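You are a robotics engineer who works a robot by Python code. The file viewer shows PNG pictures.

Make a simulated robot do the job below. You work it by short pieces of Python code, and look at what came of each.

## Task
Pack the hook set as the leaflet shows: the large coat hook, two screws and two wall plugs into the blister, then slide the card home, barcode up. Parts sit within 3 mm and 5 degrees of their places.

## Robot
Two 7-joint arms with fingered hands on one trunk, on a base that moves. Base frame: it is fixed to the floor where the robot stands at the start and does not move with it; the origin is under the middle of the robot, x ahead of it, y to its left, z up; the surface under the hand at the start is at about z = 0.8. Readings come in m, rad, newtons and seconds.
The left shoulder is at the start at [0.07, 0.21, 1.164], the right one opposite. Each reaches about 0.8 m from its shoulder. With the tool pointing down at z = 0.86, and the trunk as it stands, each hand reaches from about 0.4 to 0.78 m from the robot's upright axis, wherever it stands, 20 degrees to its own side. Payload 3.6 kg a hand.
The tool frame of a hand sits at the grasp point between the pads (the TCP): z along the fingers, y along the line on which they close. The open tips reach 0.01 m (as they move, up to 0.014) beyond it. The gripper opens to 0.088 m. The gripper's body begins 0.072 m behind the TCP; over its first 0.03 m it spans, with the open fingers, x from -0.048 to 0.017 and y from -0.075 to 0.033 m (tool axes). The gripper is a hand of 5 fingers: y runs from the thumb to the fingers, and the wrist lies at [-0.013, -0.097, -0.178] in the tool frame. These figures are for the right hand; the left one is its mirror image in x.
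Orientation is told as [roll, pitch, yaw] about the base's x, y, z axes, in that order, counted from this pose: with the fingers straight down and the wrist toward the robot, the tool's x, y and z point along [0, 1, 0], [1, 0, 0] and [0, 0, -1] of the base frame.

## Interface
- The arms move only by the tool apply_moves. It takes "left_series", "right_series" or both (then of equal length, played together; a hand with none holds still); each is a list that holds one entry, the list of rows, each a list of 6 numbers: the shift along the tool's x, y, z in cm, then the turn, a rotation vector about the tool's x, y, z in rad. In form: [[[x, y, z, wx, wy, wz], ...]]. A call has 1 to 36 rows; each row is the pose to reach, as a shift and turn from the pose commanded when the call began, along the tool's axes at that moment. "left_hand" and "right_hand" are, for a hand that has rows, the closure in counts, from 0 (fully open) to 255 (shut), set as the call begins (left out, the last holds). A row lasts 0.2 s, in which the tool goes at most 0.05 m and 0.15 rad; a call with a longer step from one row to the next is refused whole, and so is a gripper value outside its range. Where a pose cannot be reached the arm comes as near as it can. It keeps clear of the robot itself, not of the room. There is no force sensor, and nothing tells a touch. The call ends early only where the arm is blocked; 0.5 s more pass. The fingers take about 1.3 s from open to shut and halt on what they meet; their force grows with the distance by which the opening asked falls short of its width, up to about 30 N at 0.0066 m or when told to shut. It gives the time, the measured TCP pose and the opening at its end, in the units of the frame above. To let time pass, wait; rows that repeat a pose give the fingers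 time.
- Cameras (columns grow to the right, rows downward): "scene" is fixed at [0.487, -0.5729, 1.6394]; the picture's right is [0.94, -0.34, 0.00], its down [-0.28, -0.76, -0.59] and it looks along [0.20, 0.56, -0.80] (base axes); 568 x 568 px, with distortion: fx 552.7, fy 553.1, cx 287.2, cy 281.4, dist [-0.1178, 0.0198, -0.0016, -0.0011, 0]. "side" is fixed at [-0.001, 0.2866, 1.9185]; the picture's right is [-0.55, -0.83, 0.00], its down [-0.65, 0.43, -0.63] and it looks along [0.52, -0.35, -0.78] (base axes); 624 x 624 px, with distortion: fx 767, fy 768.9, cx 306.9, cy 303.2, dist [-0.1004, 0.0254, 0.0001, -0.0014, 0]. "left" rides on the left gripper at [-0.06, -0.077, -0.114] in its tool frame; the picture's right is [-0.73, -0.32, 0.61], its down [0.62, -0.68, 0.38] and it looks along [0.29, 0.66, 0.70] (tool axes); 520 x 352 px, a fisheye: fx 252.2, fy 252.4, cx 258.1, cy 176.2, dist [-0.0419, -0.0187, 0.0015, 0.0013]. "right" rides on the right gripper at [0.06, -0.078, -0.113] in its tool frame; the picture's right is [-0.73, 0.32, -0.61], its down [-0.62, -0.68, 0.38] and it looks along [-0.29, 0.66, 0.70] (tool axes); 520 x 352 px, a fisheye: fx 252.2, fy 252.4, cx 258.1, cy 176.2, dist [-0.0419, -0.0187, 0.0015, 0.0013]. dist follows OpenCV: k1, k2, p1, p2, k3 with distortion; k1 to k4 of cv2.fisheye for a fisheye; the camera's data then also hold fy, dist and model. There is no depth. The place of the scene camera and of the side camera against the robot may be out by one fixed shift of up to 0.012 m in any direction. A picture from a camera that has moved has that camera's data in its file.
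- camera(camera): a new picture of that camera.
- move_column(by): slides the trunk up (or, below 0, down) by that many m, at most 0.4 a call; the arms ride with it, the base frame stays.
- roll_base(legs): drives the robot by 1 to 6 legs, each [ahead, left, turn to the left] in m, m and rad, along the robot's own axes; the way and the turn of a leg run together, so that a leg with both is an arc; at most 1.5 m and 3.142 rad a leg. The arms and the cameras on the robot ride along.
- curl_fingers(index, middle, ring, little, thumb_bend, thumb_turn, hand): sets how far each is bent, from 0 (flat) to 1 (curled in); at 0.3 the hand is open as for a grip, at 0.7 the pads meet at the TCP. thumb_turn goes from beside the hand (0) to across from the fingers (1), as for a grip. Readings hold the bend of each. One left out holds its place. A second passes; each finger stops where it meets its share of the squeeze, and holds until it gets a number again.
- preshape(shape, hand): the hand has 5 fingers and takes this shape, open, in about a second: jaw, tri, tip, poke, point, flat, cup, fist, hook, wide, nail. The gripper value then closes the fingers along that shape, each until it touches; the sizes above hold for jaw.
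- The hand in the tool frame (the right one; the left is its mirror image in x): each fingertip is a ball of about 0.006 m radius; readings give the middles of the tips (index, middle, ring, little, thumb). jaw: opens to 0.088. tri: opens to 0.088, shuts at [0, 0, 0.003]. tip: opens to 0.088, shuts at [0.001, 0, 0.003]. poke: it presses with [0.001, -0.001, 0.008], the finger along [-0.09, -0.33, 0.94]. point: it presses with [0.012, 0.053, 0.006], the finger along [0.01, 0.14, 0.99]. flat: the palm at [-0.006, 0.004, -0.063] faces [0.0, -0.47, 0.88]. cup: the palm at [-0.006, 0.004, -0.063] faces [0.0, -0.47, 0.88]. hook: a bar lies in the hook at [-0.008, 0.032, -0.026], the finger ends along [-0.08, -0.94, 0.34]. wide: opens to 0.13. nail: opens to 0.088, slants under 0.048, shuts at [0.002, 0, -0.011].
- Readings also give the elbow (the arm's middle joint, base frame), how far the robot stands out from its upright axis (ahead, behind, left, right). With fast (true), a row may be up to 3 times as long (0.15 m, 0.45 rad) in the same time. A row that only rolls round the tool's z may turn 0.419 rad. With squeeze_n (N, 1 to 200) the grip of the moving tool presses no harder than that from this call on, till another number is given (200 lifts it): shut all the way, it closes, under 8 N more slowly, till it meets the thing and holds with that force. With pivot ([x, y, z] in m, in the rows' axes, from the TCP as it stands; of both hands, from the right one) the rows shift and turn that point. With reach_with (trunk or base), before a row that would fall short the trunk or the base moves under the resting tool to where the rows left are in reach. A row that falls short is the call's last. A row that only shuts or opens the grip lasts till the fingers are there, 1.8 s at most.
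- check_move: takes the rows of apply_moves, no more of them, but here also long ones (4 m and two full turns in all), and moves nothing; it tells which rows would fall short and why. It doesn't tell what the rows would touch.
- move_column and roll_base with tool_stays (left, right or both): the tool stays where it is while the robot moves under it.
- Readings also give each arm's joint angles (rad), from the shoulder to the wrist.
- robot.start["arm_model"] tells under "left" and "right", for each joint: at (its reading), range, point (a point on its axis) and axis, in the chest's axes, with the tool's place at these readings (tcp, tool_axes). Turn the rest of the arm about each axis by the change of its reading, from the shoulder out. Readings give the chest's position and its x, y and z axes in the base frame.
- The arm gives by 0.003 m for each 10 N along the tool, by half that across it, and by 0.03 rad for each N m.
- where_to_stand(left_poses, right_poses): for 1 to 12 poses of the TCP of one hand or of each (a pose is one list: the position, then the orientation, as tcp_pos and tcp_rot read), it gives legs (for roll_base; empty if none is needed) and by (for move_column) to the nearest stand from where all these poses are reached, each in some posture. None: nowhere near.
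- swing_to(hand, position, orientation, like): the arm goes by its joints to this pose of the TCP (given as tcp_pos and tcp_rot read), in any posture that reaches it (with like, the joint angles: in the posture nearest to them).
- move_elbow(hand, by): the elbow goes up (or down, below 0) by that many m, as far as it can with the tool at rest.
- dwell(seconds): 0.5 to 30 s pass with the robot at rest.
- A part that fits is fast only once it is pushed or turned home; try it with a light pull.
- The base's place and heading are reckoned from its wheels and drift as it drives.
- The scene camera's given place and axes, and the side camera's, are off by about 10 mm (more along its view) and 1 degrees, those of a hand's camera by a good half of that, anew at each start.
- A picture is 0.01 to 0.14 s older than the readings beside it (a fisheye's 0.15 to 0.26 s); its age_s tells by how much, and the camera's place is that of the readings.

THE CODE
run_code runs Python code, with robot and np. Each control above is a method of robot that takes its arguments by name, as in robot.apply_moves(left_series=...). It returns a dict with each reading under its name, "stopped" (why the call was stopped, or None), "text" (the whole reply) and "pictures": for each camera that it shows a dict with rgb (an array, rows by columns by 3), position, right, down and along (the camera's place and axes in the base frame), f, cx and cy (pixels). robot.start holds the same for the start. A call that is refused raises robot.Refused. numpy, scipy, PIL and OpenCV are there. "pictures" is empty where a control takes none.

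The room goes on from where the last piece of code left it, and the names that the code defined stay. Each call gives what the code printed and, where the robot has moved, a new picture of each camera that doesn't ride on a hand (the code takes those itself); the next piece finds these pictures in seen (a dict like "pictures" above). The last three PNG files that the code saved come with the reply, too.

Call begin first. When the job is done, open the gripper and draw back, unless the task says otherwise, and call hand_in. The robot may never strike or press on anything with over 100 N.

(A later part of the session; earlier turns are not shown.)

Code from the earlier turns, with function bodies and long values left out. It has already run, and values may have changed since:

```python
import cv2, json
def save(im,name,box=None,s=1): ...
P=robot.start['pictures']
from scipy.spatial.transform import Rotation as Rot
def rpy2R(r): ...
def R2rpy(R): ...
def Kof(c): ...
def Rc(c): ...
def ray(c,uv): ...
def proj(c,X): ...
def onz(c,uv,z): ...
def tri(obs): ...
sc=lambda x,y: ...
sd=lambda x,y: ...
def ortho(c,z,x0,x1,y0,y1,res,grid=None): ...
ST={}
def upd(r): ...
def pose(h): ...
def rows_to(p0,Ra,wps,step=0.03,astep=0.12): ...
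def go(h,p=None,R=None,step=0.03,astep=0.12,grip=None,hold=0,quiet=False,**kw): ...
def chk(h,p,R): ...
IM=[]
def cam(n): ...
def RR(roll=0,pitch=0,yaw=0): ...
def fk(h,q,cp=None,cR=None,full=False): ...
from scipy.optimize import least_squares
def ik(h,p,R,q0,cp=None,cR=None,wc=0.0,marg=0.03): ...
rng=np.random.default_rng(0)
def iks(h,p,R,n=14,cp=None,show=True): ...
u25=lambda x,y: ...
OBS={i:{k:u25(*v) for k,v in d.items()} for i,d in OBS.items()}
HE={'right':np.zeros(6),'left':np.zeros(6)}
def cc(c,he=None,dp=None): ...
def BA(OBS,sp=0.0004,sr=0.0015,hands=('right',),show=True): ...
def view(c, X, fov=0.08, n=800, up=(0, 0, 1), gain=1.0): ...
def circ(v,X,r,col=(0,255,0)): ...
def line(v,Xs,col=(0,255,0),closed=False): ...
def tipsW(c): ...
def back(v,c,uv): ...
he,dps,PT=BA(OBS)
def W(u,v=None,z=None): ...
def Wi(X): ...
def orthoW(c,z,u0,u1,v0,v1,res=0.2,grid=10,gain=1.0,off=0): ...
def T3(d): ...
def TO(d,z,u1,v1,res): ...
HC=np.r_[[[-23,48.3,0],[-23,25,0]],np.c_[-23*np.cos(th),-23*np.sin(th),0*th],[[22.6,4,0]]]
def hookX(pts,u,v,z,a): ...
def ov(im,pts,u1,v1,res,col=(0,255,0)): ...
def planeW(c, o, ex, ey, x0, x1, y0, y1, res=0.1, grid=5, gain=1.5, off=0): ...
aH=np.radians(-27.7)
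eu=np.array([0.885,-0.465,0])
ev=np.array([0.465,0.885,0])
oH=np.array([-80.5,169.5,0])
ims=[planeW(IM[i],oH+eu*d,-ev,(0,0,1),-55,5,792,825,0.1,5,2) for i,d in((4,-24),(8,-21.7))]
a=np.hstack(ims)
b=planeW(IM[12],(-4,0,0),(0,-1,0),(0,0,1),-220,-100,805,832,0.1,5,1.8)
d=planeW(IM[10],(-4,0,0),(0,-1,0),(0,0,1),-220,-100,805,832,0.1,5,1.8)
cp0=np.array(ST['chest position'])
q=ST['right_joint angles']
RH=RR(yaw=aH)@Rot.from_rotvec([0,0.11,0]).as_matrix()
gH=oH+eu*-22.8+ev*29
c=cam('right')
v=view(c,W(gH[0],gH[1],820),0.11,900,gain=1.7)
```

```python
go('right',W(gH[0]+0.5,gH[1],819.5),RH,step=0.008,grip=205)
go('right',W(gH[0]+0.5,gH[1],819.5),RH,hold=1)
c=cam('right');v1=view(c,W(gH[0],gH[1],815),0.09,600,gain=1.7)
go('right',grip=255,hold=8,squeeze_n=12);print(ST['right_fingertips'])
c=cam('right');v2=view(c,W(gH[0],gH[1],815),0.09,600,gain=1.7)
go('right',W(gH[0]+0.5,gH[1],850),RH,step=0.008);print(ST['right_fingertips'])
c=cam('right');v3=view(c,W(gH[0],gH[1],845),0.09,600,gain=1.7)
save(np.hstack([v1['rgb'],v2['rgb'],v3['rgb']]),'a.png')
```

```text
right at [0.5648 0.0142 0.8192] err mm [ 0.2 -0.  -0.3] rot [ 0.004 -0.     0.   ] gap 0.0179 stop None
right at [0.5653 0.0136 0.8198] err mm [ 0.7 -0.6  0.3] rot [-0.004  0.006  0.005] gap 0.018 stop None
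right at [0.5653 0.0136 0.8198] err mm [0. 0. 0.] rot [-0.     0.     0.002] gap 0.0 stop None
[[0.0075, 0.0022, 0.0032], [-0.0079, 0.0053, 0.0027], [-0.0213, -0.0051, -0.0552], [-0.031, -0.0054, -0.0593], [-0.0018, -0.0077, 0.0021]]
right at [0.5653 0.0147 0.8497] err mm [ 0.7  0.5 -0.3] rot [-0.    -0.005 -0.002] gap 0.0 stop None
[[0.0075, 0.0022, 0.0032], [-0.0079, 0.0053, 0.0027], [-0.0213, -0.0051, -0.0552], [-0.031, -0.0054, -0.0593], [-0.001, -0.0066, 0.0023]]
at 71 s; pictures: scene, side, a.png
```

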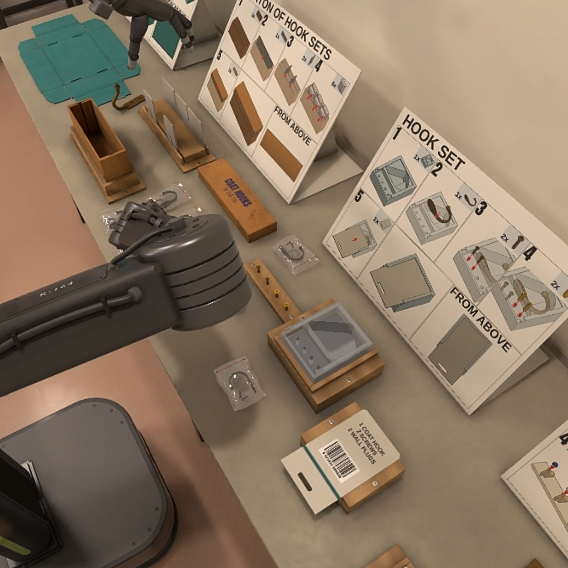

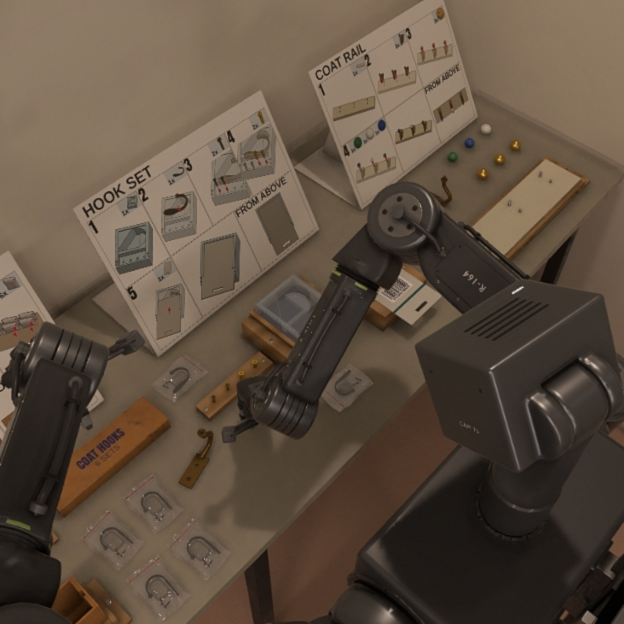

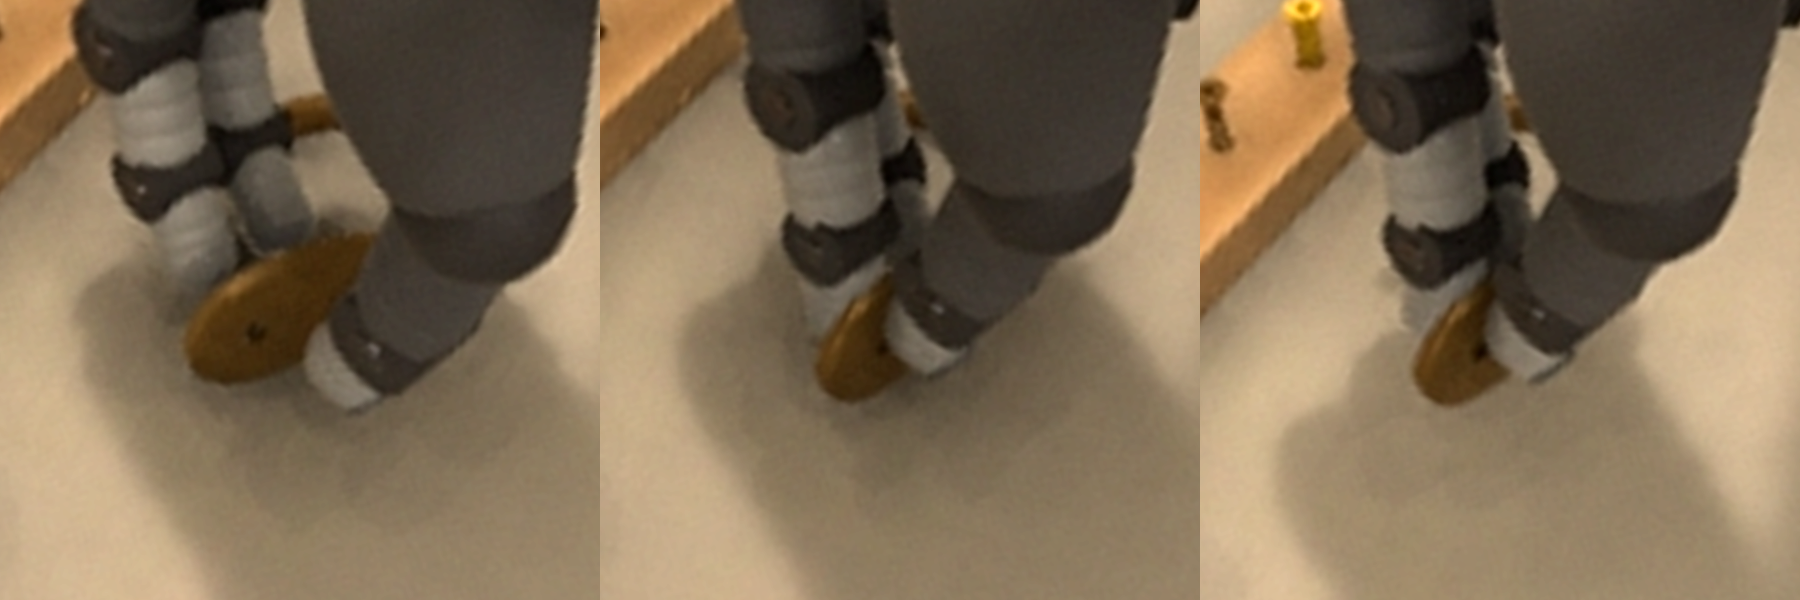

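```python
go('right',W(gH[0],gH[1],905),RH,step=0.015)
go('right',W(-20,10,910),RR(yaw=0.2),step=0.02,astep=0.08)
print(ST['right_joint angles'],ST['right_fingertips'])
c=cam('right');save(c,'a.png',None,2.5)
print('leaflet top',T3({12:(669,17),7:(1035,93),8:(1138,217)}),T3({0:(1077,241),1:(1154,259),2:(1151,271)}))
CAMT={'left':(np.array([-0.06,-0.077,-0.114]),np.array([[-0.73,-0.32,0.61],[0.62,-0.68,0.38],[0.29,0.66,0.70]]).T)}
def obs_search(camW,tgtW,n=3000,q0=(1.48,0.5,-2.0,1.6,0.8,-1.0,1.6),vmin=None,top=6):
    cp,tg=W(camW),W(tgtW);d=(tg-cp)/np.linalg.norm(tg-cp);ct,cR=CAMT['left'];out=[]
    if vmin is None:vmin=camW[1]-25
    sph=[([0,0,-0.03],0.04),([0.025,0,-0.03],0.035),([0.01,-0.02,-0.08],0.055),([0.013,-0.06,-0.13],0.05),([0.013,-0.097,-0.178],0.06)]
    for i in range(n):
        ax=rng.uniform(0.25,0.8);ay=rng.uniform(-0.45,0.45);dc=np.array([np.sin(ax)*np.cos(ay),np.sin(ay),np.cos(ax)*np.cos(ay)]);dt=cR@dc;dt/=np.linalg.norm(dt)
        R=(Rot.from_rotvec(d*rng.uniform(-np.pi,np.pi))*Rot.align_vectors([d],[dt])[0]).as_matrix();p=cp-R@ct
        cl=1e9
        for s,r in sph:
            x=Wi(p+R@np.array(s));r*=1000
            cl=min(cl,x[2]-r-(865 if x[1]>230 else 835),(135+0.35*(x[2]-800)-x[0])*0.94-r,x[1]-r-vmin+20)
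        if cl<15:continue
        out.append((cl,p,R,ax,ay))
    res=[]
    for cl,p,R,ax,ay in out[:70]:
        q,e,m,el=ik('left',p,R,q0,wc=0.4)
        if e<1e-3:res.append((min(m,0.5)+min(cl,35)/100,m,cl,p,R,q,ax,ay))
    res.sort(key=lambda a:-a[0])
    for r in res[:top]:print('m %.2f cl %.0f'%r[1:3],np.round(Wi(r[3])),np.round(R2rpy(r[4]),2),np.round(r[5],2),'%.2f %.2f'%r[6:])
    return res
res=obs_search((-25,135,935),(-30,0,865))
```

```text
right at [0.5631 0.0141 0.9056] err mm [-1.  -0.   0.6] rot [ 0.    -0.003 -0.002] gap 0.0 stop None
right at [ 0.6752 -0.1624  0.9106] err mm [ 1.  -1.2  0.6] rot [ 0.002 -0.    -0.005] gap 0.0 stop None
[1.862, 0.983, -2.175, 1.916, 1.014, -0.73, 1.019] [[0.0076, 0.0017, 0.0029], [-0.0092, 0.0047, 0.0023], [-0.021, -0.0049, -0.0552], [-0.031, -0.0054, -0.0593], [-0.0007, -0.0069, 0.0025]]
leaflet top (array([ 292.4,  211.7, 1063.8]), np.float64(0.4)) (array([ 281.2, -206. , 1063.9]), np.float64(0.6))
at 76 s; pictures: scene, side, a.png
```

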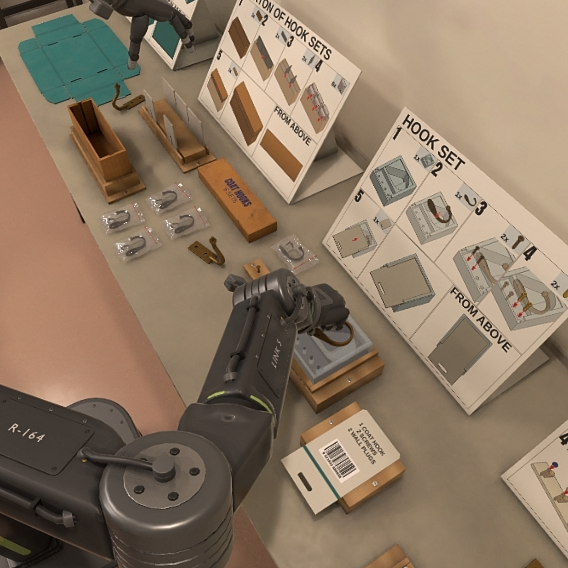

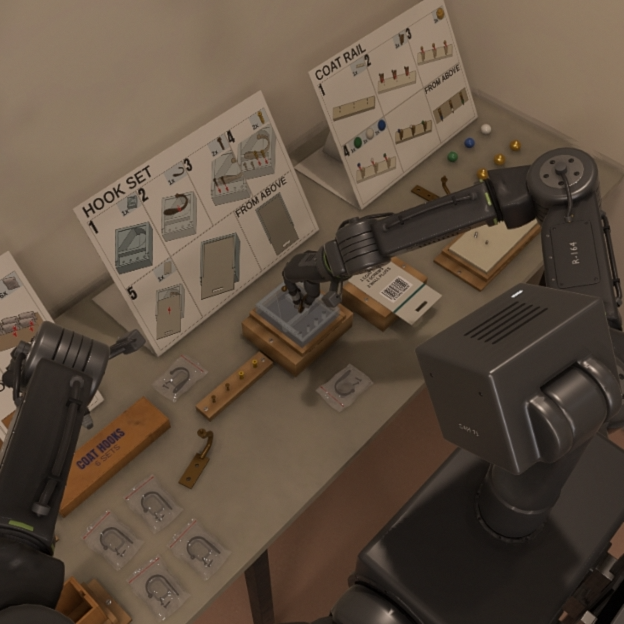

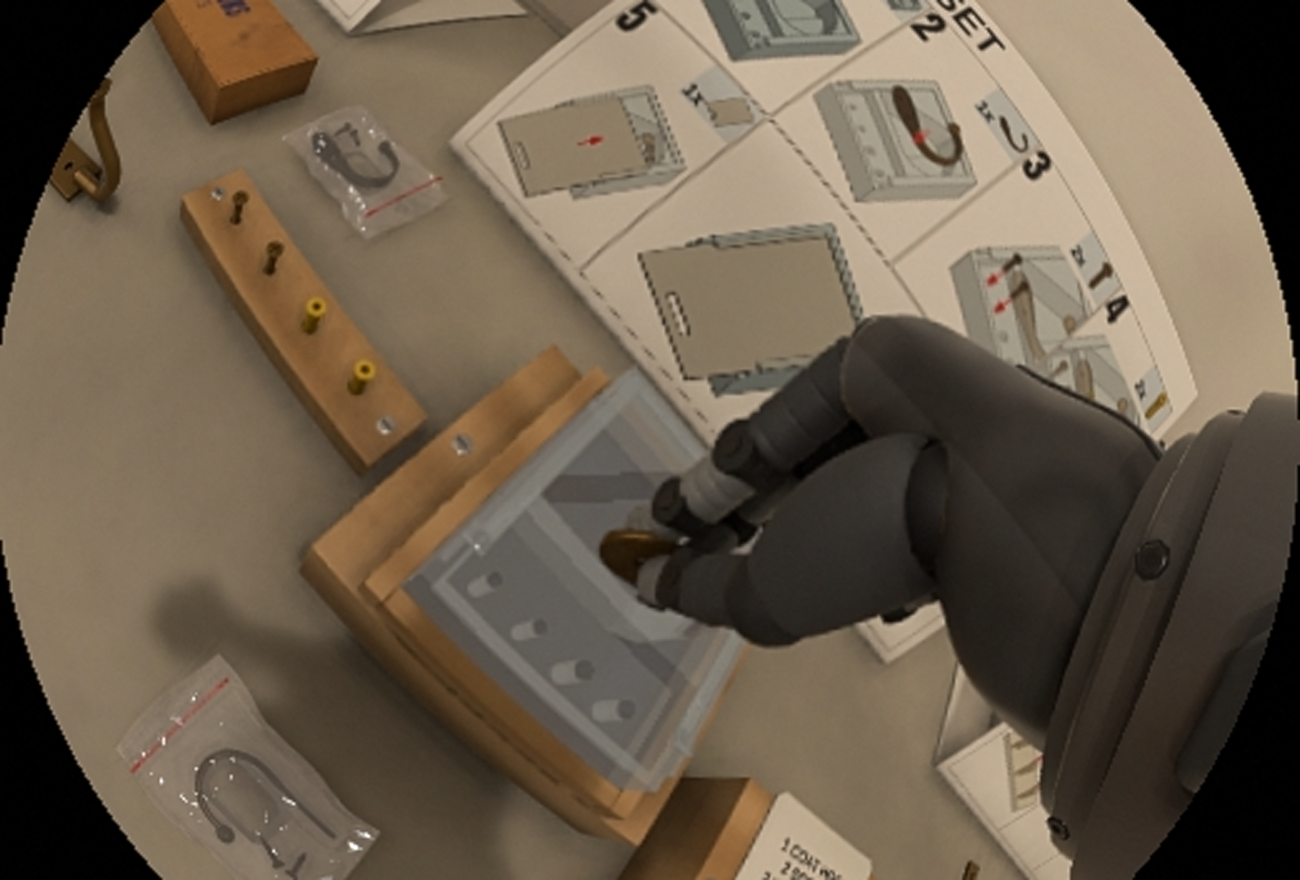

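```python
def obs_search(camW,tgtW,n=4000,q0s=[(1.48,0.5,-2.0,1.6,0.8,-1.0,1.6)],vmin=None,top=5,N=50):
    cp,tg=W(camW),W(tgtW);d=(tg-cp)/np.linalg.norm(tg-cp);ct,cR=CAMT['left'];out=[]
    if vmin is None:vmin=camW[1]-45
    sph=[([0,0,-0.035],0.035),([0.025,0,-0.035],0.03),([0.01,-0.02,-0.08],0.045),([0.013,-0.06,-0.13],0.045),([0.013,-0.097,-0.178],0.055)]
    for i in range(n):
        ax=rng.uniform(0.1,0.85);ay=rng.uniform(-0.5,0.5);dc=np.array([np.sin(ax)*np.cos(ay),np.sin(ay),np.cos(ax)*np.cos(ay)]);dt=cR@dc;dt/=np.linalg.norm(dt)
        R=(Rot.from_rotvec(d*rng.uniform(-np.pi,np.pi))*Rot.align_vectors([d],[dt])[0]).as_matrix();p=cp-R@ct
        cl=1e9
        for s,r in sph:
            x=Wi(p+R@np.array(s));r*=1000
            cl=min(cl,x[2]-r-(865 if x[1]>240 else 835),(135+0.58*(x[2]-804)-x[0])*0.86-r,x[1]-r-vmin+20)
        if cl<15:continue
        wr=p+R@np.array([0.013,-0.097,-0.178])
        out.append((cl,p,R,ax,ay,wr))
    sh=fk('left',ST['left_joint angles'],full=True)[2][1]
    out=[o for o in out if np.linalg.norm(o[5]-sh)<0.59]
    print('cands',len(out));res=[]
    for cl,p,R,ax,ay,wr in out[:N]:
      for q0 in q0s:
        q,e,m,el=ik('left',p,R,q0,wc=0.4)
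        if e<1e-3:res.append((min(m,0.5)+min(cl,35)/100,m,cl,p,R,q,ax,ay))
    res.sort(key=lambda a:-a[0])
    for r in res[:top]:print('m %.2f cl %.0f'%r[1:3],np.round(Wi(r[3])),np.round(R2rpy(r[4]),2),np.round(r[5],2),'%.2f %.2f'%r[6:])
    return res
print(Wi(fk('left',ST['left_joint angles'],full=True)[2][1]))
for cw in[(-25,135,935),(-50,150,940),(-80,150,930),(-110,140,910)]:
    print(cw);res=obs_search(cw,(-30,0,865))
```

```text
[-487.4326  458.8604 1160.9601]
(-25, 135, 935)
cands 0
(-50, 150, 940)
cands 0
(-80, 150, 930)
cands 4
m 0.62 cl 21 [ 59. 134. 875.] [ 0.13 -0.51 -0.44] [ 1.22  0.22 -1.65  1.39  0.09 -0.67  1.26] 0.84 -0.48
m 0.63 cl 19 [ 51. 126. 860.] [-0.17 -0.51 -0.26] [ 1.16  0.23 -1.62  1.35  0.06 -0.56  1.48] 0.83 -0.31
m 0.61 cl 16 [ 59. 128. 878.] [ 0.16 -0.52 -0.5 ] [ 1.23  0.21 -1.66  1.37  0.08 -0.63  1.23] 0.80 -0.47
m 0.62 cl 15 [ 55. 125. 869.] [-0.01 -0.52 -0.4 ] [ 1.2   0.22 -1.64  1.35  0.08 -0.57  1.36] 0.80 -0.39
(-110, 140, 910)
cands 34
m 0.54 cl 36 [ 38. 138. 886.] [ 0.18 -0.73 -0.34] [ 0.99  0.24 -1.5   1.52 -0.4  -0.87  1.41] 0.84 -0.42
m 0.57 cl 34 [ 37. 136. 882.] [ 0.11 -0.73 -0.31] [ 1.    0.24 -1.51  1.51 -0.39 -0.84  1.46] 0.83 -0.39
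m 0.54 cl 34 [ 37. 137. 880.] [ 0.19 -0.68 -0.37] [ 1.04  0.24 -1.54  1.52 -0.31 -0.87  1.38] 0.79 -0.46
m 0.62 cl 32 [ 38. 131. 885.] [ 0.02 -0.79 -0.27] [ 0.96  0.24 -1.48  1.5  -0.49 -0.79  1.57] 0.85 -0.31
m 0.63 cl 28 [ 38. 128. 892.] [ 0.14 -0.8  -0.38] [ 0.99  0.24 -1.5   1.5  -0.5  -0.78  1.5 ] 0.82 -0.33
at 76 s; pictures: none, as the robot has not moved
```

```python
RLo=rpy2R([0.05,-0.6,-0.35]);pLo=W(45,135,878)
print(Wi(pLo+RLo@CAMT['left'][0]),ik('left',pLo,RLo,[1.22,0.22,-1.65,1.39,0.09,-0.67,1.26],wc=0.3))
q0=np.array(ST['left_joint angles'])
pL1=W(-60,330,1030);RL1=rpy2R([0,-0.3,0.0])
s=ik('left',pL1,RL1,[1.4,0.7,-1.65,1.9,0.5,-0.9,1.26],wc=0.1);print(s);q1=s[0]
for t in np.linspace(0,1,9):
    p,R,pts,_=fk('left',q0+(q1-q0)*t,full=True);print(np.round(Wi(p)),np.round(Wi(pts[3])),np.round(Wi(pts[5])))
```

```text
[-96.4795 149.2404 926.0182] (array([ 1.0486,  0.252 , -1.4805,  1.4728, -0.1124, -0.7237,  1.2932]), np.float64(4.3123016865110856e-10), np.float64(0.6534612174976571), array([0.3657, 0.2719, 1.0113]))
(array([ 1.8591,  0.812 , -1.8455,  2.2872,  0.7137, -1.1916,  1.5155]), np.float64(4.638164111434472e-09), np.float64(0.2221442067904995), array([0.2935, 0.4148, 1.219 ]))
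[ -35.  441. 1143.] [-346.  652. 1355.] [-132.  455. 1321.]
[ -46.  568. 1156.] [-414.  701. 1337.] [-159.  557. 1324.]
[ -72.  646. 1132.] [-462.  737. 1291.] [-190.  629. 1296.]
[ -84.  664. 1083.] [-477.  759. 1229.] [-203.  658. 1248.]
[ -74.  624. 1038.] [-458.  765. 1171.] [-195.  640. 1201.]
[ -56.  545. 1015.] [-410.  756. 1134.] [-176.  584. 1174.]
[ -46.  454. 1014.] [-350.  733. 1130.] [-167.  508. 1168.]
[ -51.  375. 1023.] [-294.  699. 1160.] [-176.  432. 1172.]
[ -60.  330. 1030.] [-259.  658. 1219.] [-198.  375. 1171.]
at 76 s; pictures: none, as the robot has not moved
```

```python
upd(robot.preshape(shape='fist',hand='left'))
r=upd(robot.swing_to(hand='left',position=pL1.tolist(),orientation=R2rpy(RL1).tolist(),like=q1.tolist()));print(r['stopped'],ST['left_joint angles'])
go('left',W(-10,230,930),rpy2R([0,-0.2,0.0]))
l1=cam('left');save(l1,'a.png',None,2.5)
go('left',W(20,180,900),RLo);print(ST['left_joint angles'])
l2=cam('left');save(l2,'b.png',None,2.5)
print(l1['id'],l2['id'],ST['right_fingertips'],Wi(pose('right')[0]))
```

```text
None [1.777, 0.826, -1.773, 2.299, 0.689, -1.23, 1.485]
left at [0.6346 0.0561 0.9301] err mm [0.8 0.8 0.1] rot [ 0.003 -0.004  0.001] gap 0.0 stop None
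left at [0.6729 0.0117 0.8995] err mm [-1.5 -1.8 -0.5] rot [-0.002  0.002  0.002] gap 0.0 stop None
[1.377, 0.407, -1.862, 1.749, -0.103, -0.845, 1.682]
20 21 [[0.0064, 0.0025, 0.0041], [-0.008, 0.0052, 0.0027], [-0.021, -0.0049, -0.0552], [-0.031, -0.0054, -0.0593], [0.0001, -0.0065, 0.0028]] [-20.2751  10.0234 910.2   ]
at 85 s; pictures: scene, side, a.png, b.png
```

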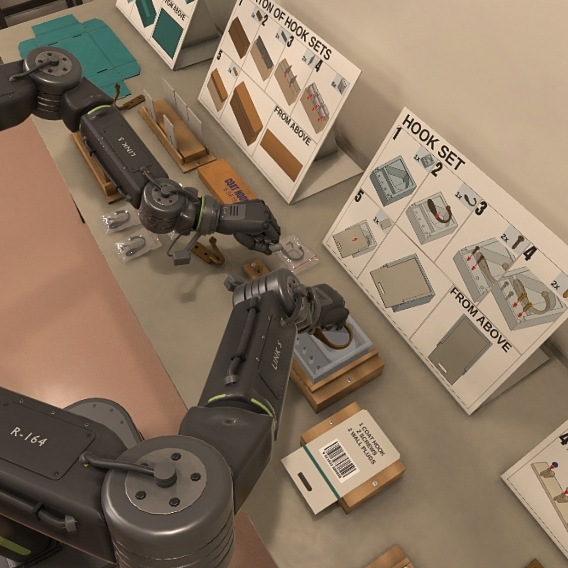

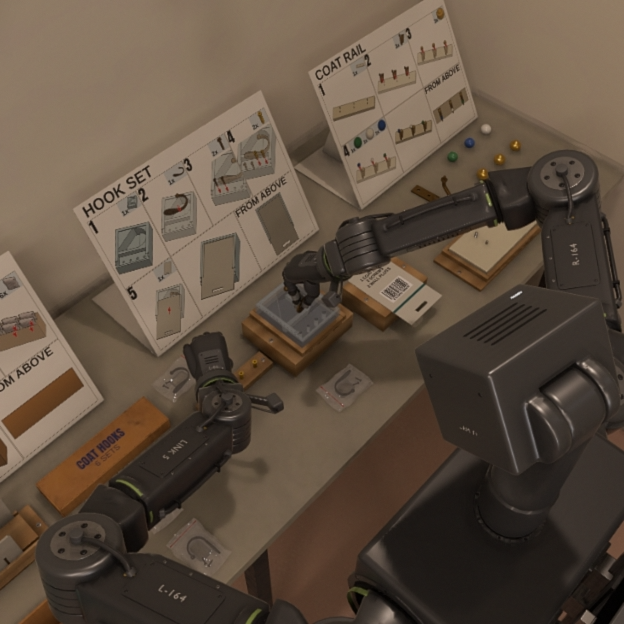

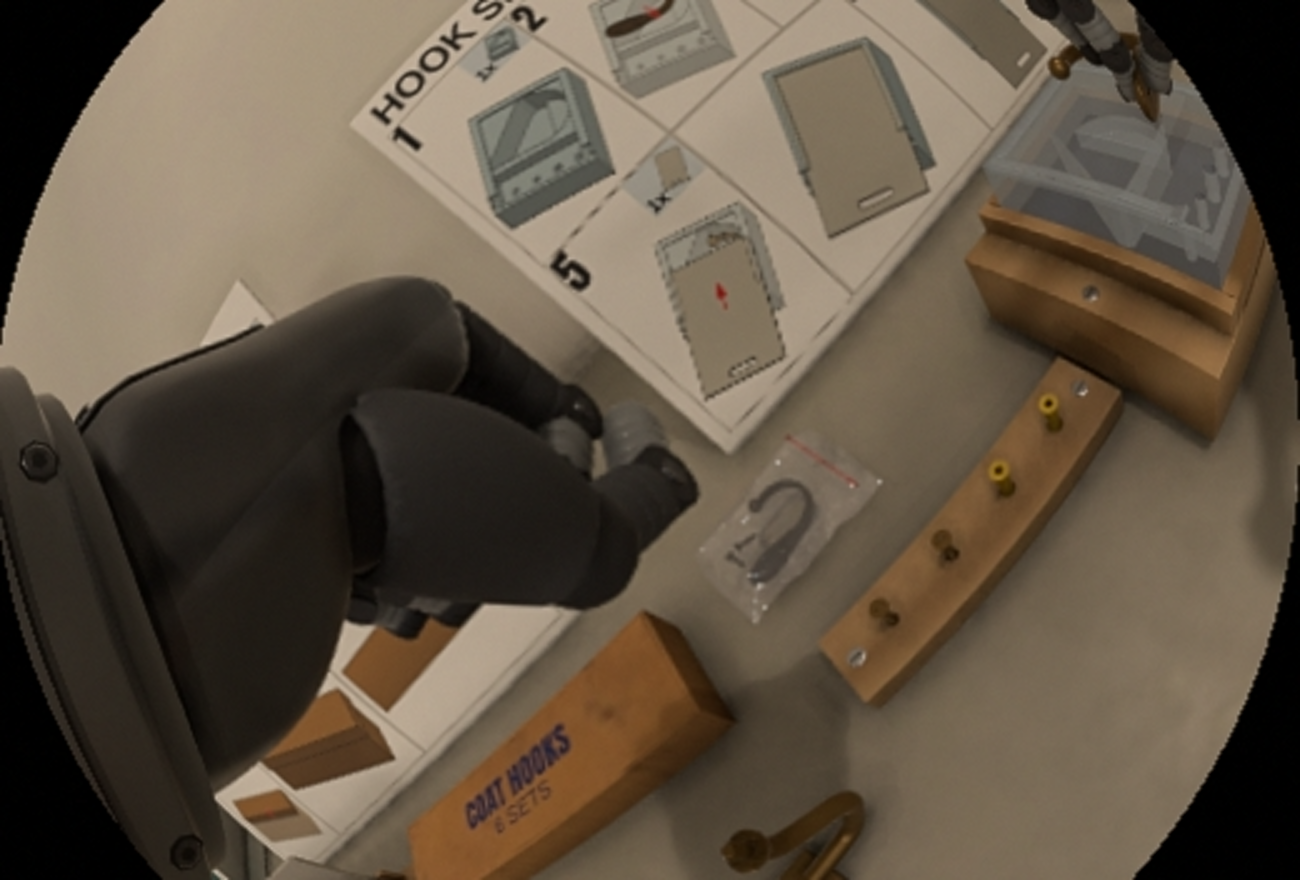

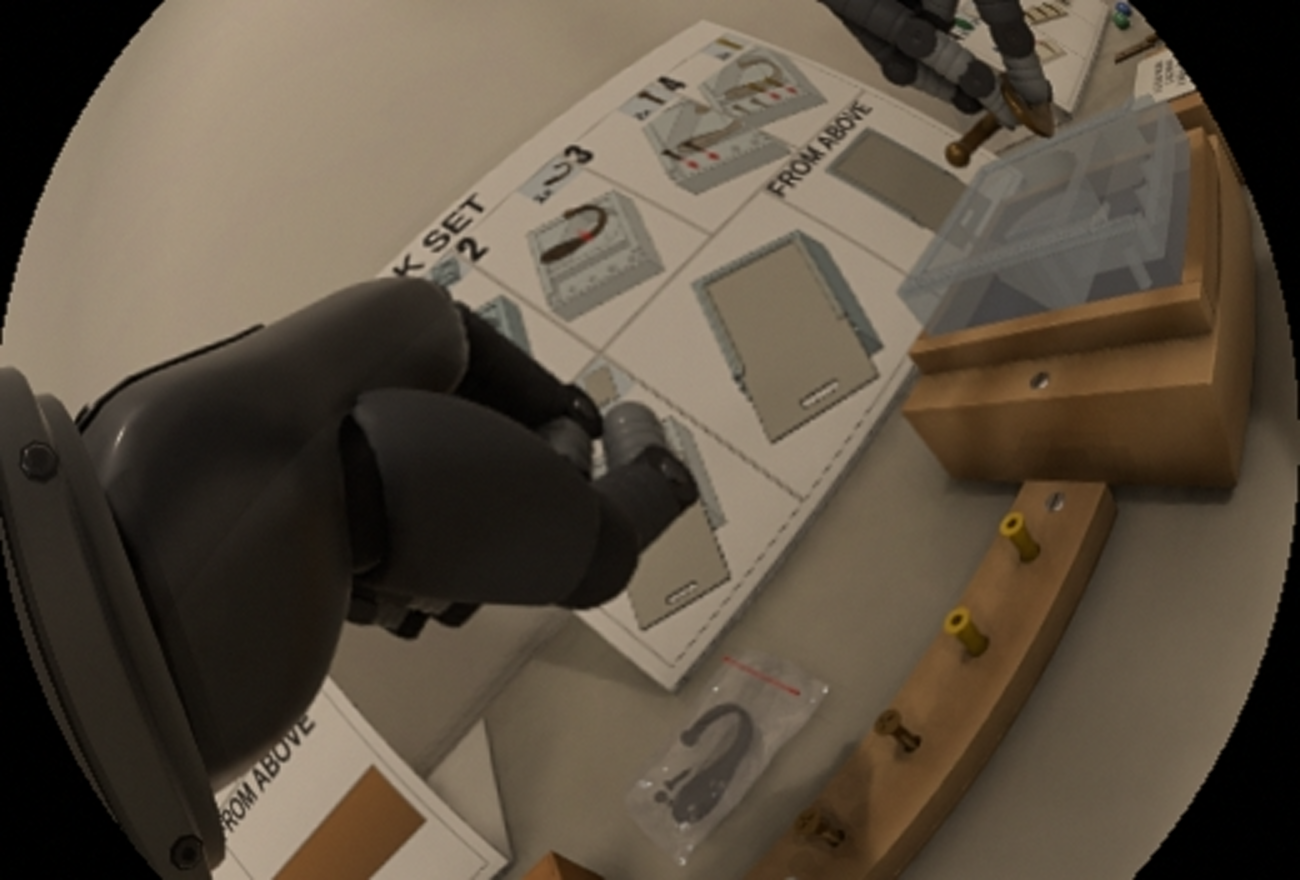

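```python
go('left',W(40,115,895),rpy2R([0.05,-0.6,-0.45]));print(ST['left_joint angles'])
l3=cam('left');save(l3,'a.png',None,2.5)
N={20:dict(A=(857,658),B=(1079,388),C=(1091,293),P1=(999,470),P2=(1048,403),S1=(880,609),S2=(943,541),sFL=(967,259),bx=(645,611),Lc=(732,453)),
21:dict(B=(1055,501),C=(1040,380),P1=(959,619),P2=(1013,523),S1=(809,825),S2=(889,722),sFL=(902,409),sNL=(1211,384),Lc=(675,688))}
def fitHE(h,N):
    def f(x):
        return np.concatenate([(proj(cc(IM[i],x),[PT[k] for k in d])-np.array([u25(*p) for p in d.values()])).ravel() for i,d in N.items()])
    s=least_squares(f,HE[h],loss='soft_l1');print(s.x,np.round(s.fun,1));return s.x
HE['left']=fitHE('left',N)
v=view(l3,W(-5,0,890),0.13,1000,gain=1.8);save(v,'b.png')
```

```text
left at [ 0.7078 -0.0445  0.8975] err mm [-0.9  0.7  2.5] rot [-0.001  0.001  0.001] gap 0.0 stop None
[1.372, 0.225, -1.847, 1.496, -0.075, -0.672, 1.66]
[ 0.0046  0.0014  0.0058  0.0133 -0.0005 -0.0087] [ 1.2 -1.2  0.6 -0.  -0.2  0.3  0.4 -0.3  0.3  0.1  0.7 -1.4 -0.1 -1.  -1.   0.7  0.7 -1.1 -0.7 -0.6  0.8  0.4  0.1  0.3 -0.3  0.8 -0.1  0.6 -0.1 -0.9 -0.2
  1.2 -0.4  1.8 -0.2 -1.7 -2.   1.4]
at 87 s; pictures: scene, side, a.png, b.png
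```

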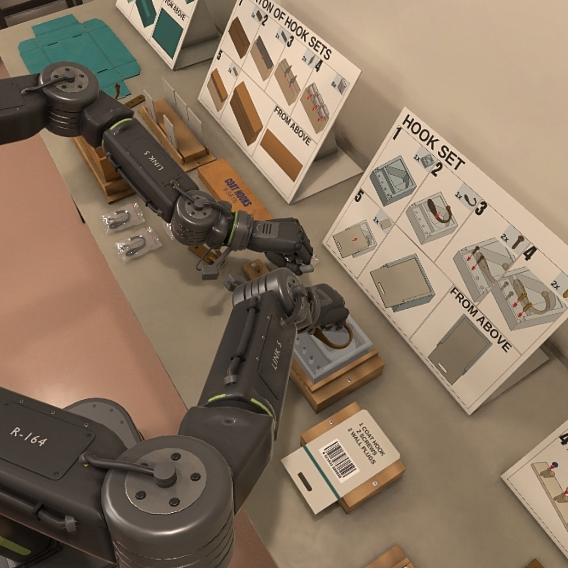

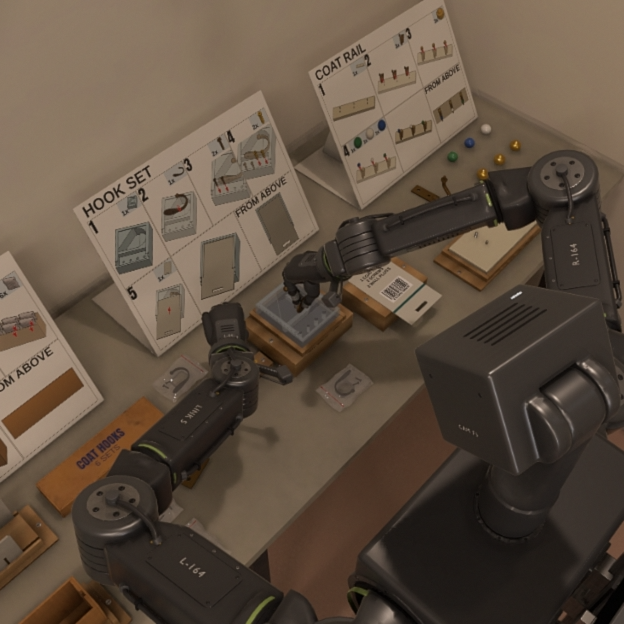

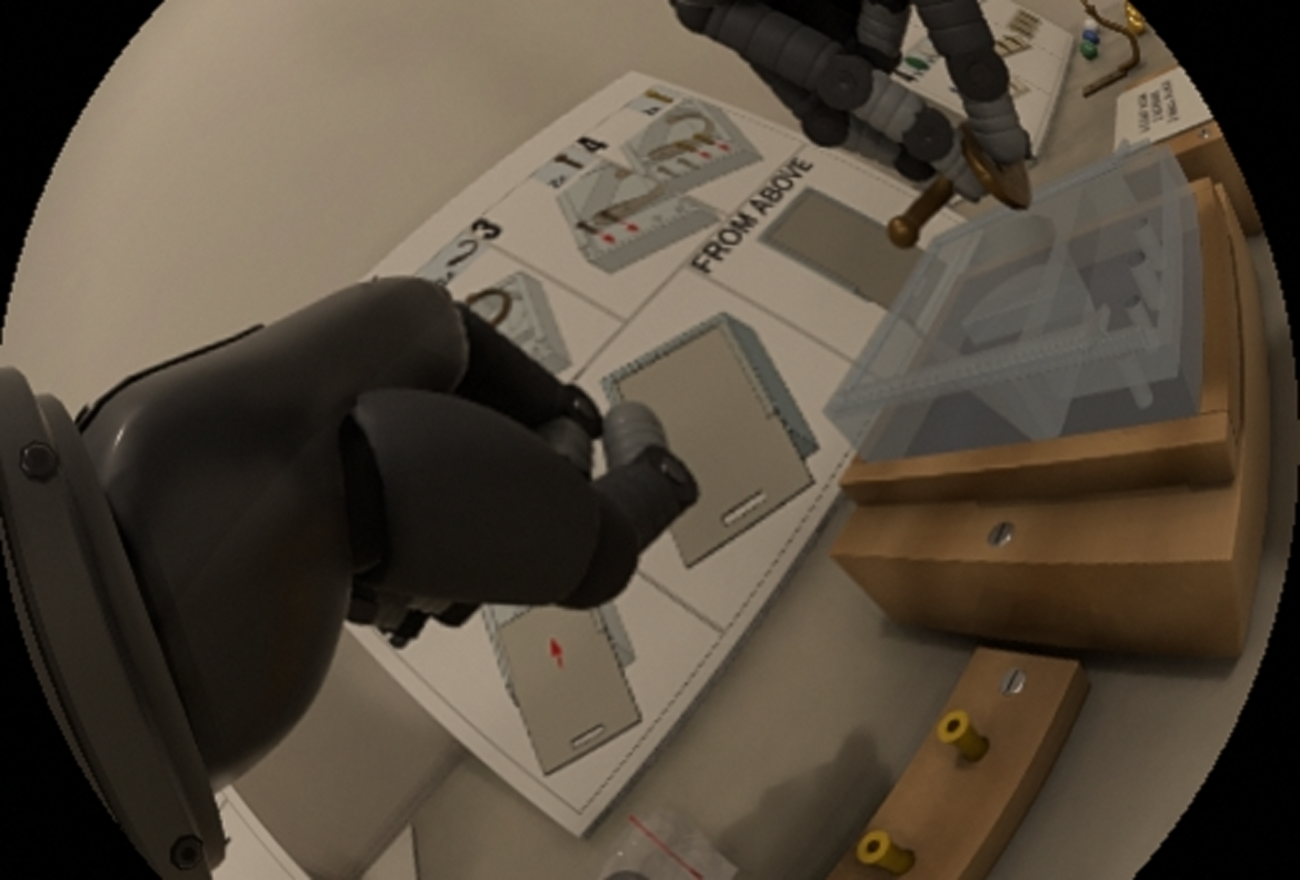

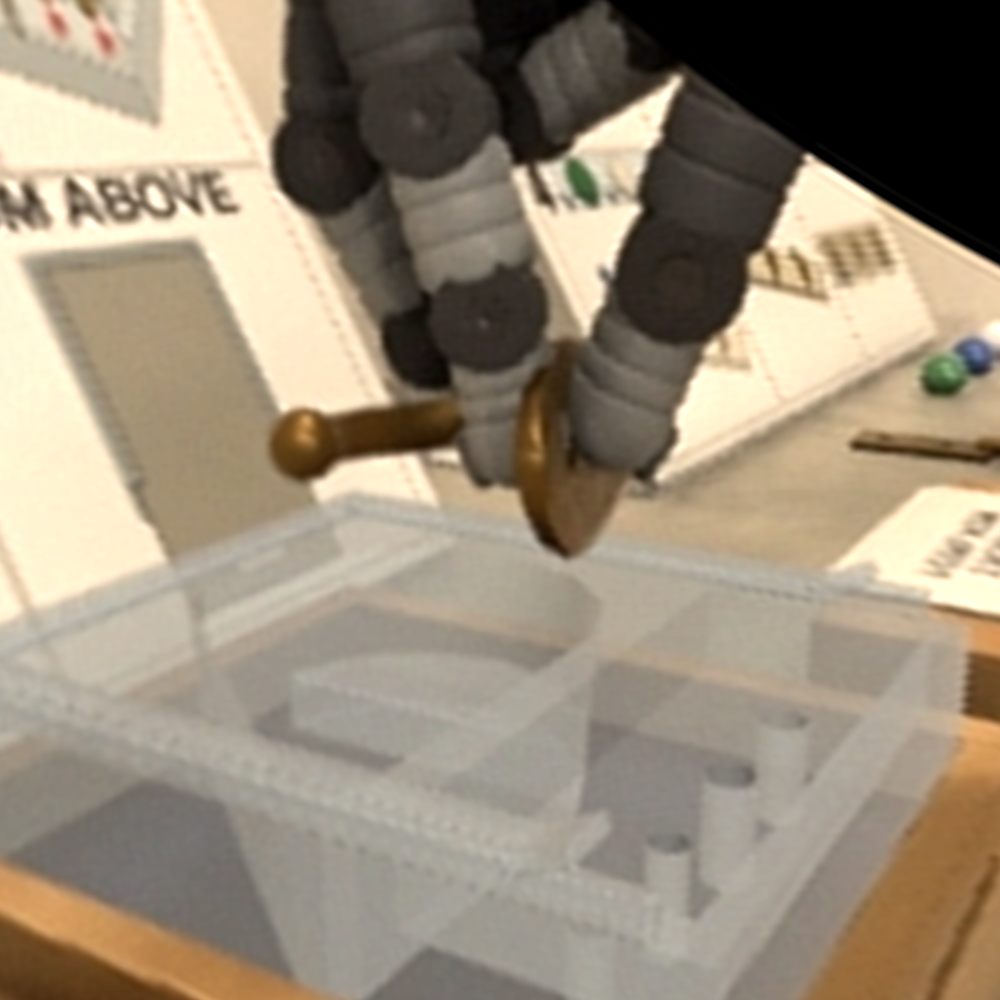

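```python
N[22]=dict(B=(1013,682),C=(1001,534),P1=(877,849),P2=(955,727),sFL=(831,550),sNL=(1232,556),Lc=(585,838))
OBS.update({i:{k:u25(*v) for k,v in d.items()} for i,d in N.items()})
he,dps,PT2=BA(OBS,sp=0.0005,hands=('right','left'),show=False);print(he)
HE.update(he)
for i,d in dps.items():IM[i]['dp']=d
for i in N:print(i,dps[i]*1000)
print({k:np.round((PT2[k]-PT[k])*1000,1) for k in('C','D','S1','P2')});PT=PT2
FIX={}
def fitfix(n,d):
    c0=P[n]
    def mk(x):
        R=Rot.from_rotvec(x[3:]).as_matrix()@Rc(c0);return dict(position=c0['position']+x[:3],right=R[:,0],down=R[:,1],along=R[:,2])
    s=least_squares(lambda x:np.r_[(proj({**c0,**mk(x)},[PT[k] for k in d])-np.array(list(d.values()))).ravel()/0.3,x[:3]/0.015,x[3:]/0.02],np.zeros(6))
    print(n,s.x,np.round(s.fun[:-6]*0.3,1));FIX[n]=mk(s.x)
fitfix('scene',{k:sc(*p) for k,p in dict(A=(333,219),B=(488,428),D=(716,680),E=(645,848),P1=(427,327),P2=(465,379),ball=(301,373),K1=(104,149),bx=(428,48),Lc=(608,133),sNL=(389,491),sFL=(650,355)).items()})
fitfix('side',{k:sd(*p) for k,p in dict(A=(437,987),B=(610,842),C=(632,781),E=(919,658),P1=(544,880),P2=(584,846),ball=(586,979),K1=(385,1196),K2=(410,1157),Lc=(293,833)).items()})
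def camf(n):
    c=cam(n);c.update(FIX[n]);return c
s1=camf('scene');s2=camf('side');r1=cam('right')
print(T3({20:(1060,66),21:(958,153),22:(902,232)}))
X0=W(-5,0,900)
VV=[view(c,X0,0.10,600,gain=1.9) for c in(s1,s2,r1,l1,l2,l3)]
save(np.vstack([np.hstack([v['rgb'] for v in VV[:3]]),np.hstack([v['rgb'] for v in VV[3:]])]),'a.png')
```

```text
{'right': array([ 0.0079, -0.0074, -0.0019,  0.0107, -0.0035, -0.0058]), 'left': array([ 0.0028,  0.002 ,  0.0063,  0.0126,  0.0097, -0.0063])}
20 [ 0.1285 -0.6716 -0.419  -1.1302 -0.4374  0.6134]
21 [-0.9011  0.7419  0.2488 -0.4244  2.1567  1.7088]
22 [ 0.8311 -0.0487  0.0585  1.9726 -2.2193 -1.6678]
{'C': array([0. , 0.1, 0.2]), 'D': array([-0.3,  0.1,  0.5]), 'S1': array([ 0.2,  0.4, -0.1]), 'P2': array([-0. ,  0. ,  0.3])}
scene [-0.0033  0.012  -0.0167 -0.0083 -0.0114  0.0197] [ 0.1  0.2 -0.2 -0.2  0.3 -0.1  0.   0.3 -0.1 -0.   0.1 -0.2 -0.2 -0.3  0.3  0.1 -0.1  0.1 -0.  -0.1  0.   0.  -0.4  0.1]
side [-0.0111  0.0099 -0.0312 -0.009  -0.0183 -0.0161] [-0.1  0.2 -0.5 -0.6  0.2  0.2  0.3  0.2 -0.2 -0.1 -0.2 -0.2 -0.3  0.2  0.2  0.3  0.3 -0.1  0.4 -0.1]
(array([ 30.6,  -5.5, 892.2]), np.float64(1.3))
at 87 s; pictures: a.png
```

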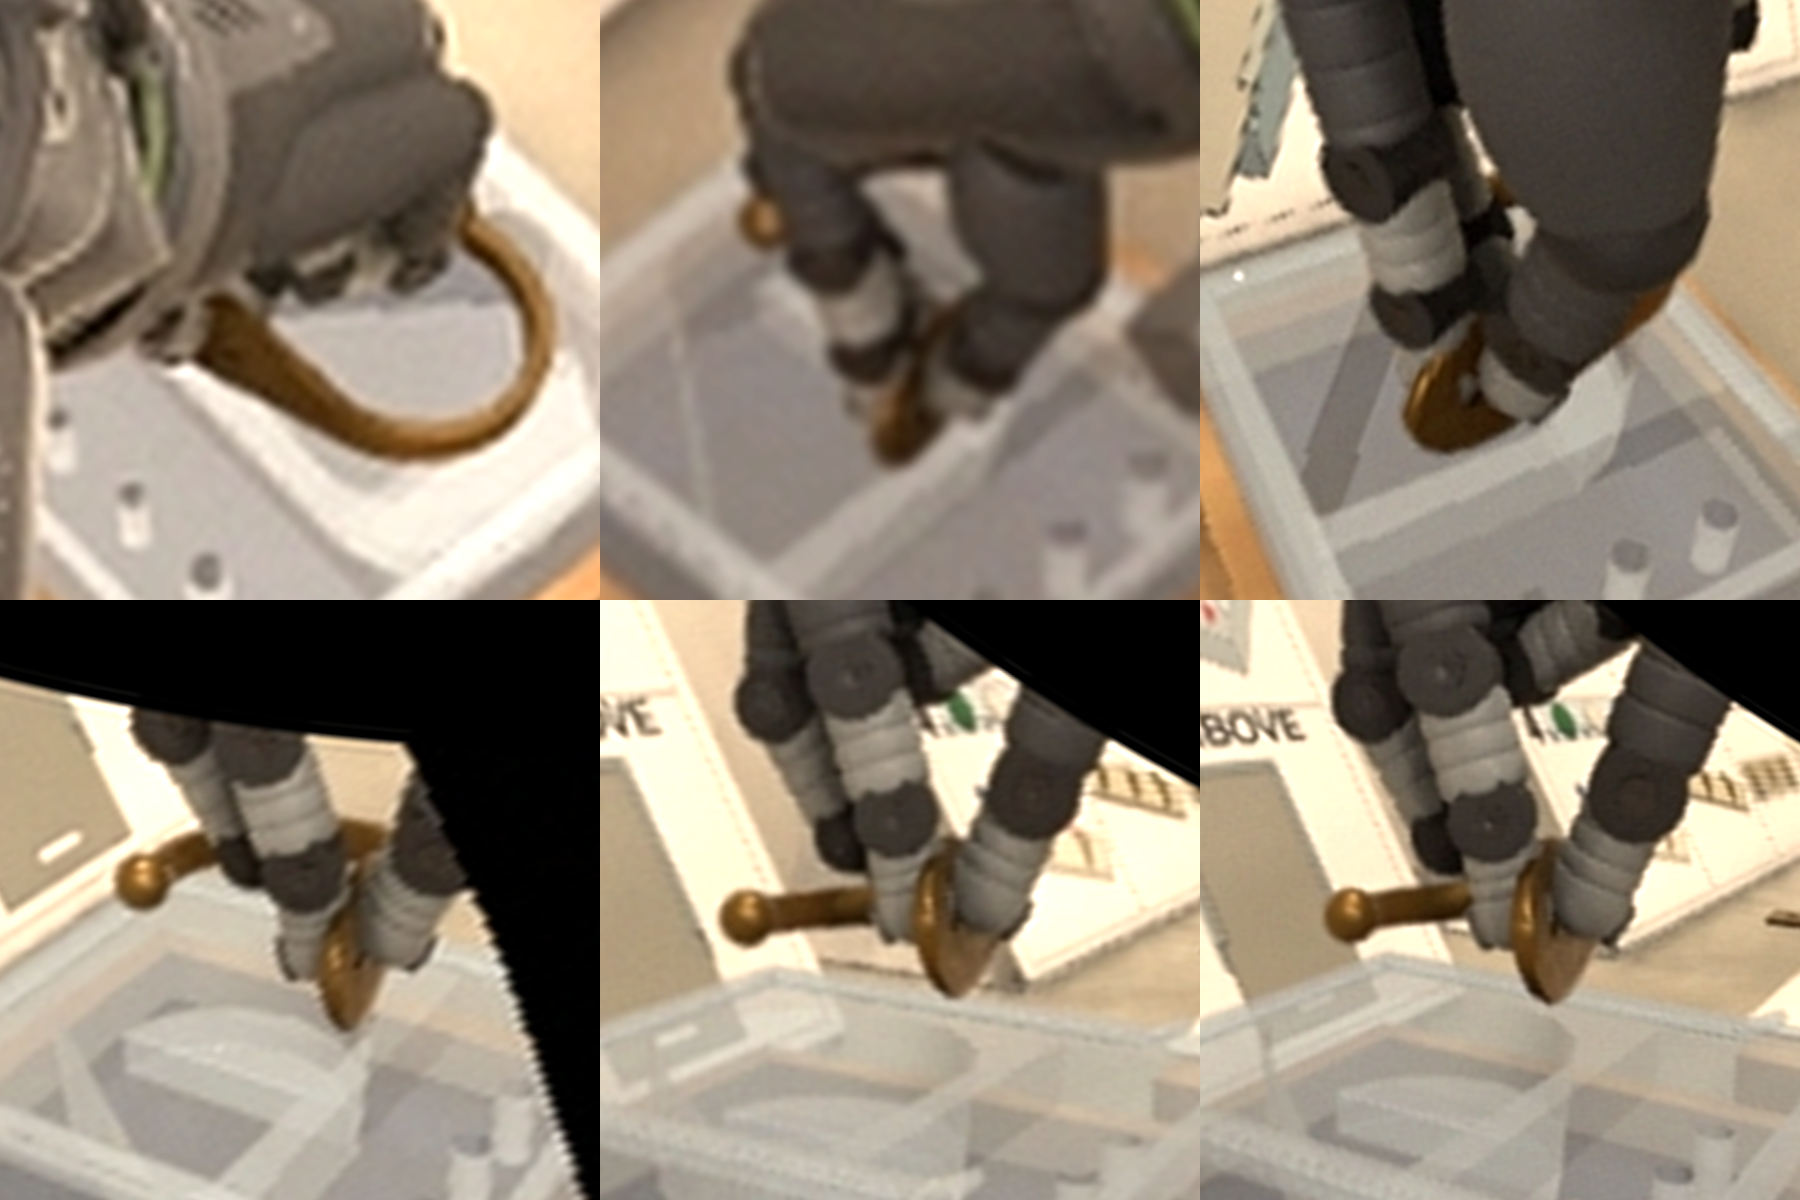

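```python
th=np.linspace(0,np.pi,60)
HC=np.r_[np.c_[np.full(30,-22.4),np.linspace(48,1,30),np.zeros(30)],np.c_[-22.4*np.cos(th),-22.4*np.sin(th),0*th],[[22.4,2,0],[22.4,4,0]]]
HB=np.array([22.6,7.5,0]);HH1=np.array([-22.4,37.8,0])
tv=np.r_[np.linspace(0,29,15),30+18.3*np.sin(np.linspace(0,np.pi/2,15))]
tw=np.r_[3.8+7.0*np.sin(np.linspace(0,np.pi/2,15))**1.5,10.8*np.cos(np.linspace(0,np.pi/2,15))]
HO=np.r_[np.c_[np.full(30,-22.4),tv,tw],np.c_[np.full(30,-22.4),tv,-tw][::-1]]
def HX(x,pts): return np.array(pts).reshape(-1,3)@Rot.from_rotvec(x[3:]).as_matrix().T+x[:3]
def dcurve(C,p):
    a,b=C[:-1],C[1:];t=np.clip(((p-a)*(b-a)).sum(1)/(((b-a)**2).sum(1)+1e-9),0,1);return np.linalg.norm(a+t[:,None]*(b-a)-p,axis=1).min()
def fithook(VV,pts,cur,x0):
    def f(x):
        r=[]
        for i,m,p,w in pts:r+=list((proj(VV[i],W(HX(x,m)))[0]-p)/6*w)
        for i,m,ps,w in cur:
            C=proj(VV[i],W(HX(x,m)));r+=[dcurve(C,np.array(p))/6*w for p in ps]
        return np.array(r)
    s=least_squares(f,x0,x_scale=[1,1,1,.03,.03,.03],loss='soft_l1');print(s.x,np.round(s.fun,1));return s.x
def drawhook(v,x):
    line(v,W(HX(x,HC)));line(v,W(HX(x,HO)));circ(v,W(HX(x,HB))[0],0.0048);circ(v,W(HX(x,HH1))[0],0.001)
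xh=fithook(VV,[(1,HB,(162,221),.6),(3,HB,(143,282),1),(4,HB,(146,317),1),(5,HB,(151,313),1),(2,HH1+[-1.2,0,0],(268,385),1),(5,HH1+[-1.2,0,0],(358,320),.5)],
 [(0,HC,[(470,225),(520,275),(540,335),(515,400),(450,438),(385,438),(320,400),(250,350)],.5),(2,HO,[(207,413),(245,448),(238,363),(290,438)],1),(5,HO,[(319,320),(350,400),(352,245),(385,365)],1),(3,HO,[(346,428),(325,375)],1),(3,HC,[(365,235),(190,250)],1)],[5,-18,898,0,0,0])
for v in VV:drawhook(v,xh)
save(np.vstack([np.hstack([v['rgb'] for v in VV[:3]]),np.hstack([v['rgb'] for v in VV[3:]])]),'a.png')
```

```text
[  8.3057 -14.815  895.3513   0.0654   0.1334   0.2473] [ 0.3 -0.4  0.1  0.6  0.1 -0.   0.2 -0.1 -1.   3.2 -0.6  0.6  0.5  0.4  0.8  0.7  0.   0.5  0.2  0.1  0.3  0.6  0.2  0.7  0.6  1.1  0.4  1.   1.   0.5  0.
  0.1]
at 87 s; pictures: a.png
```

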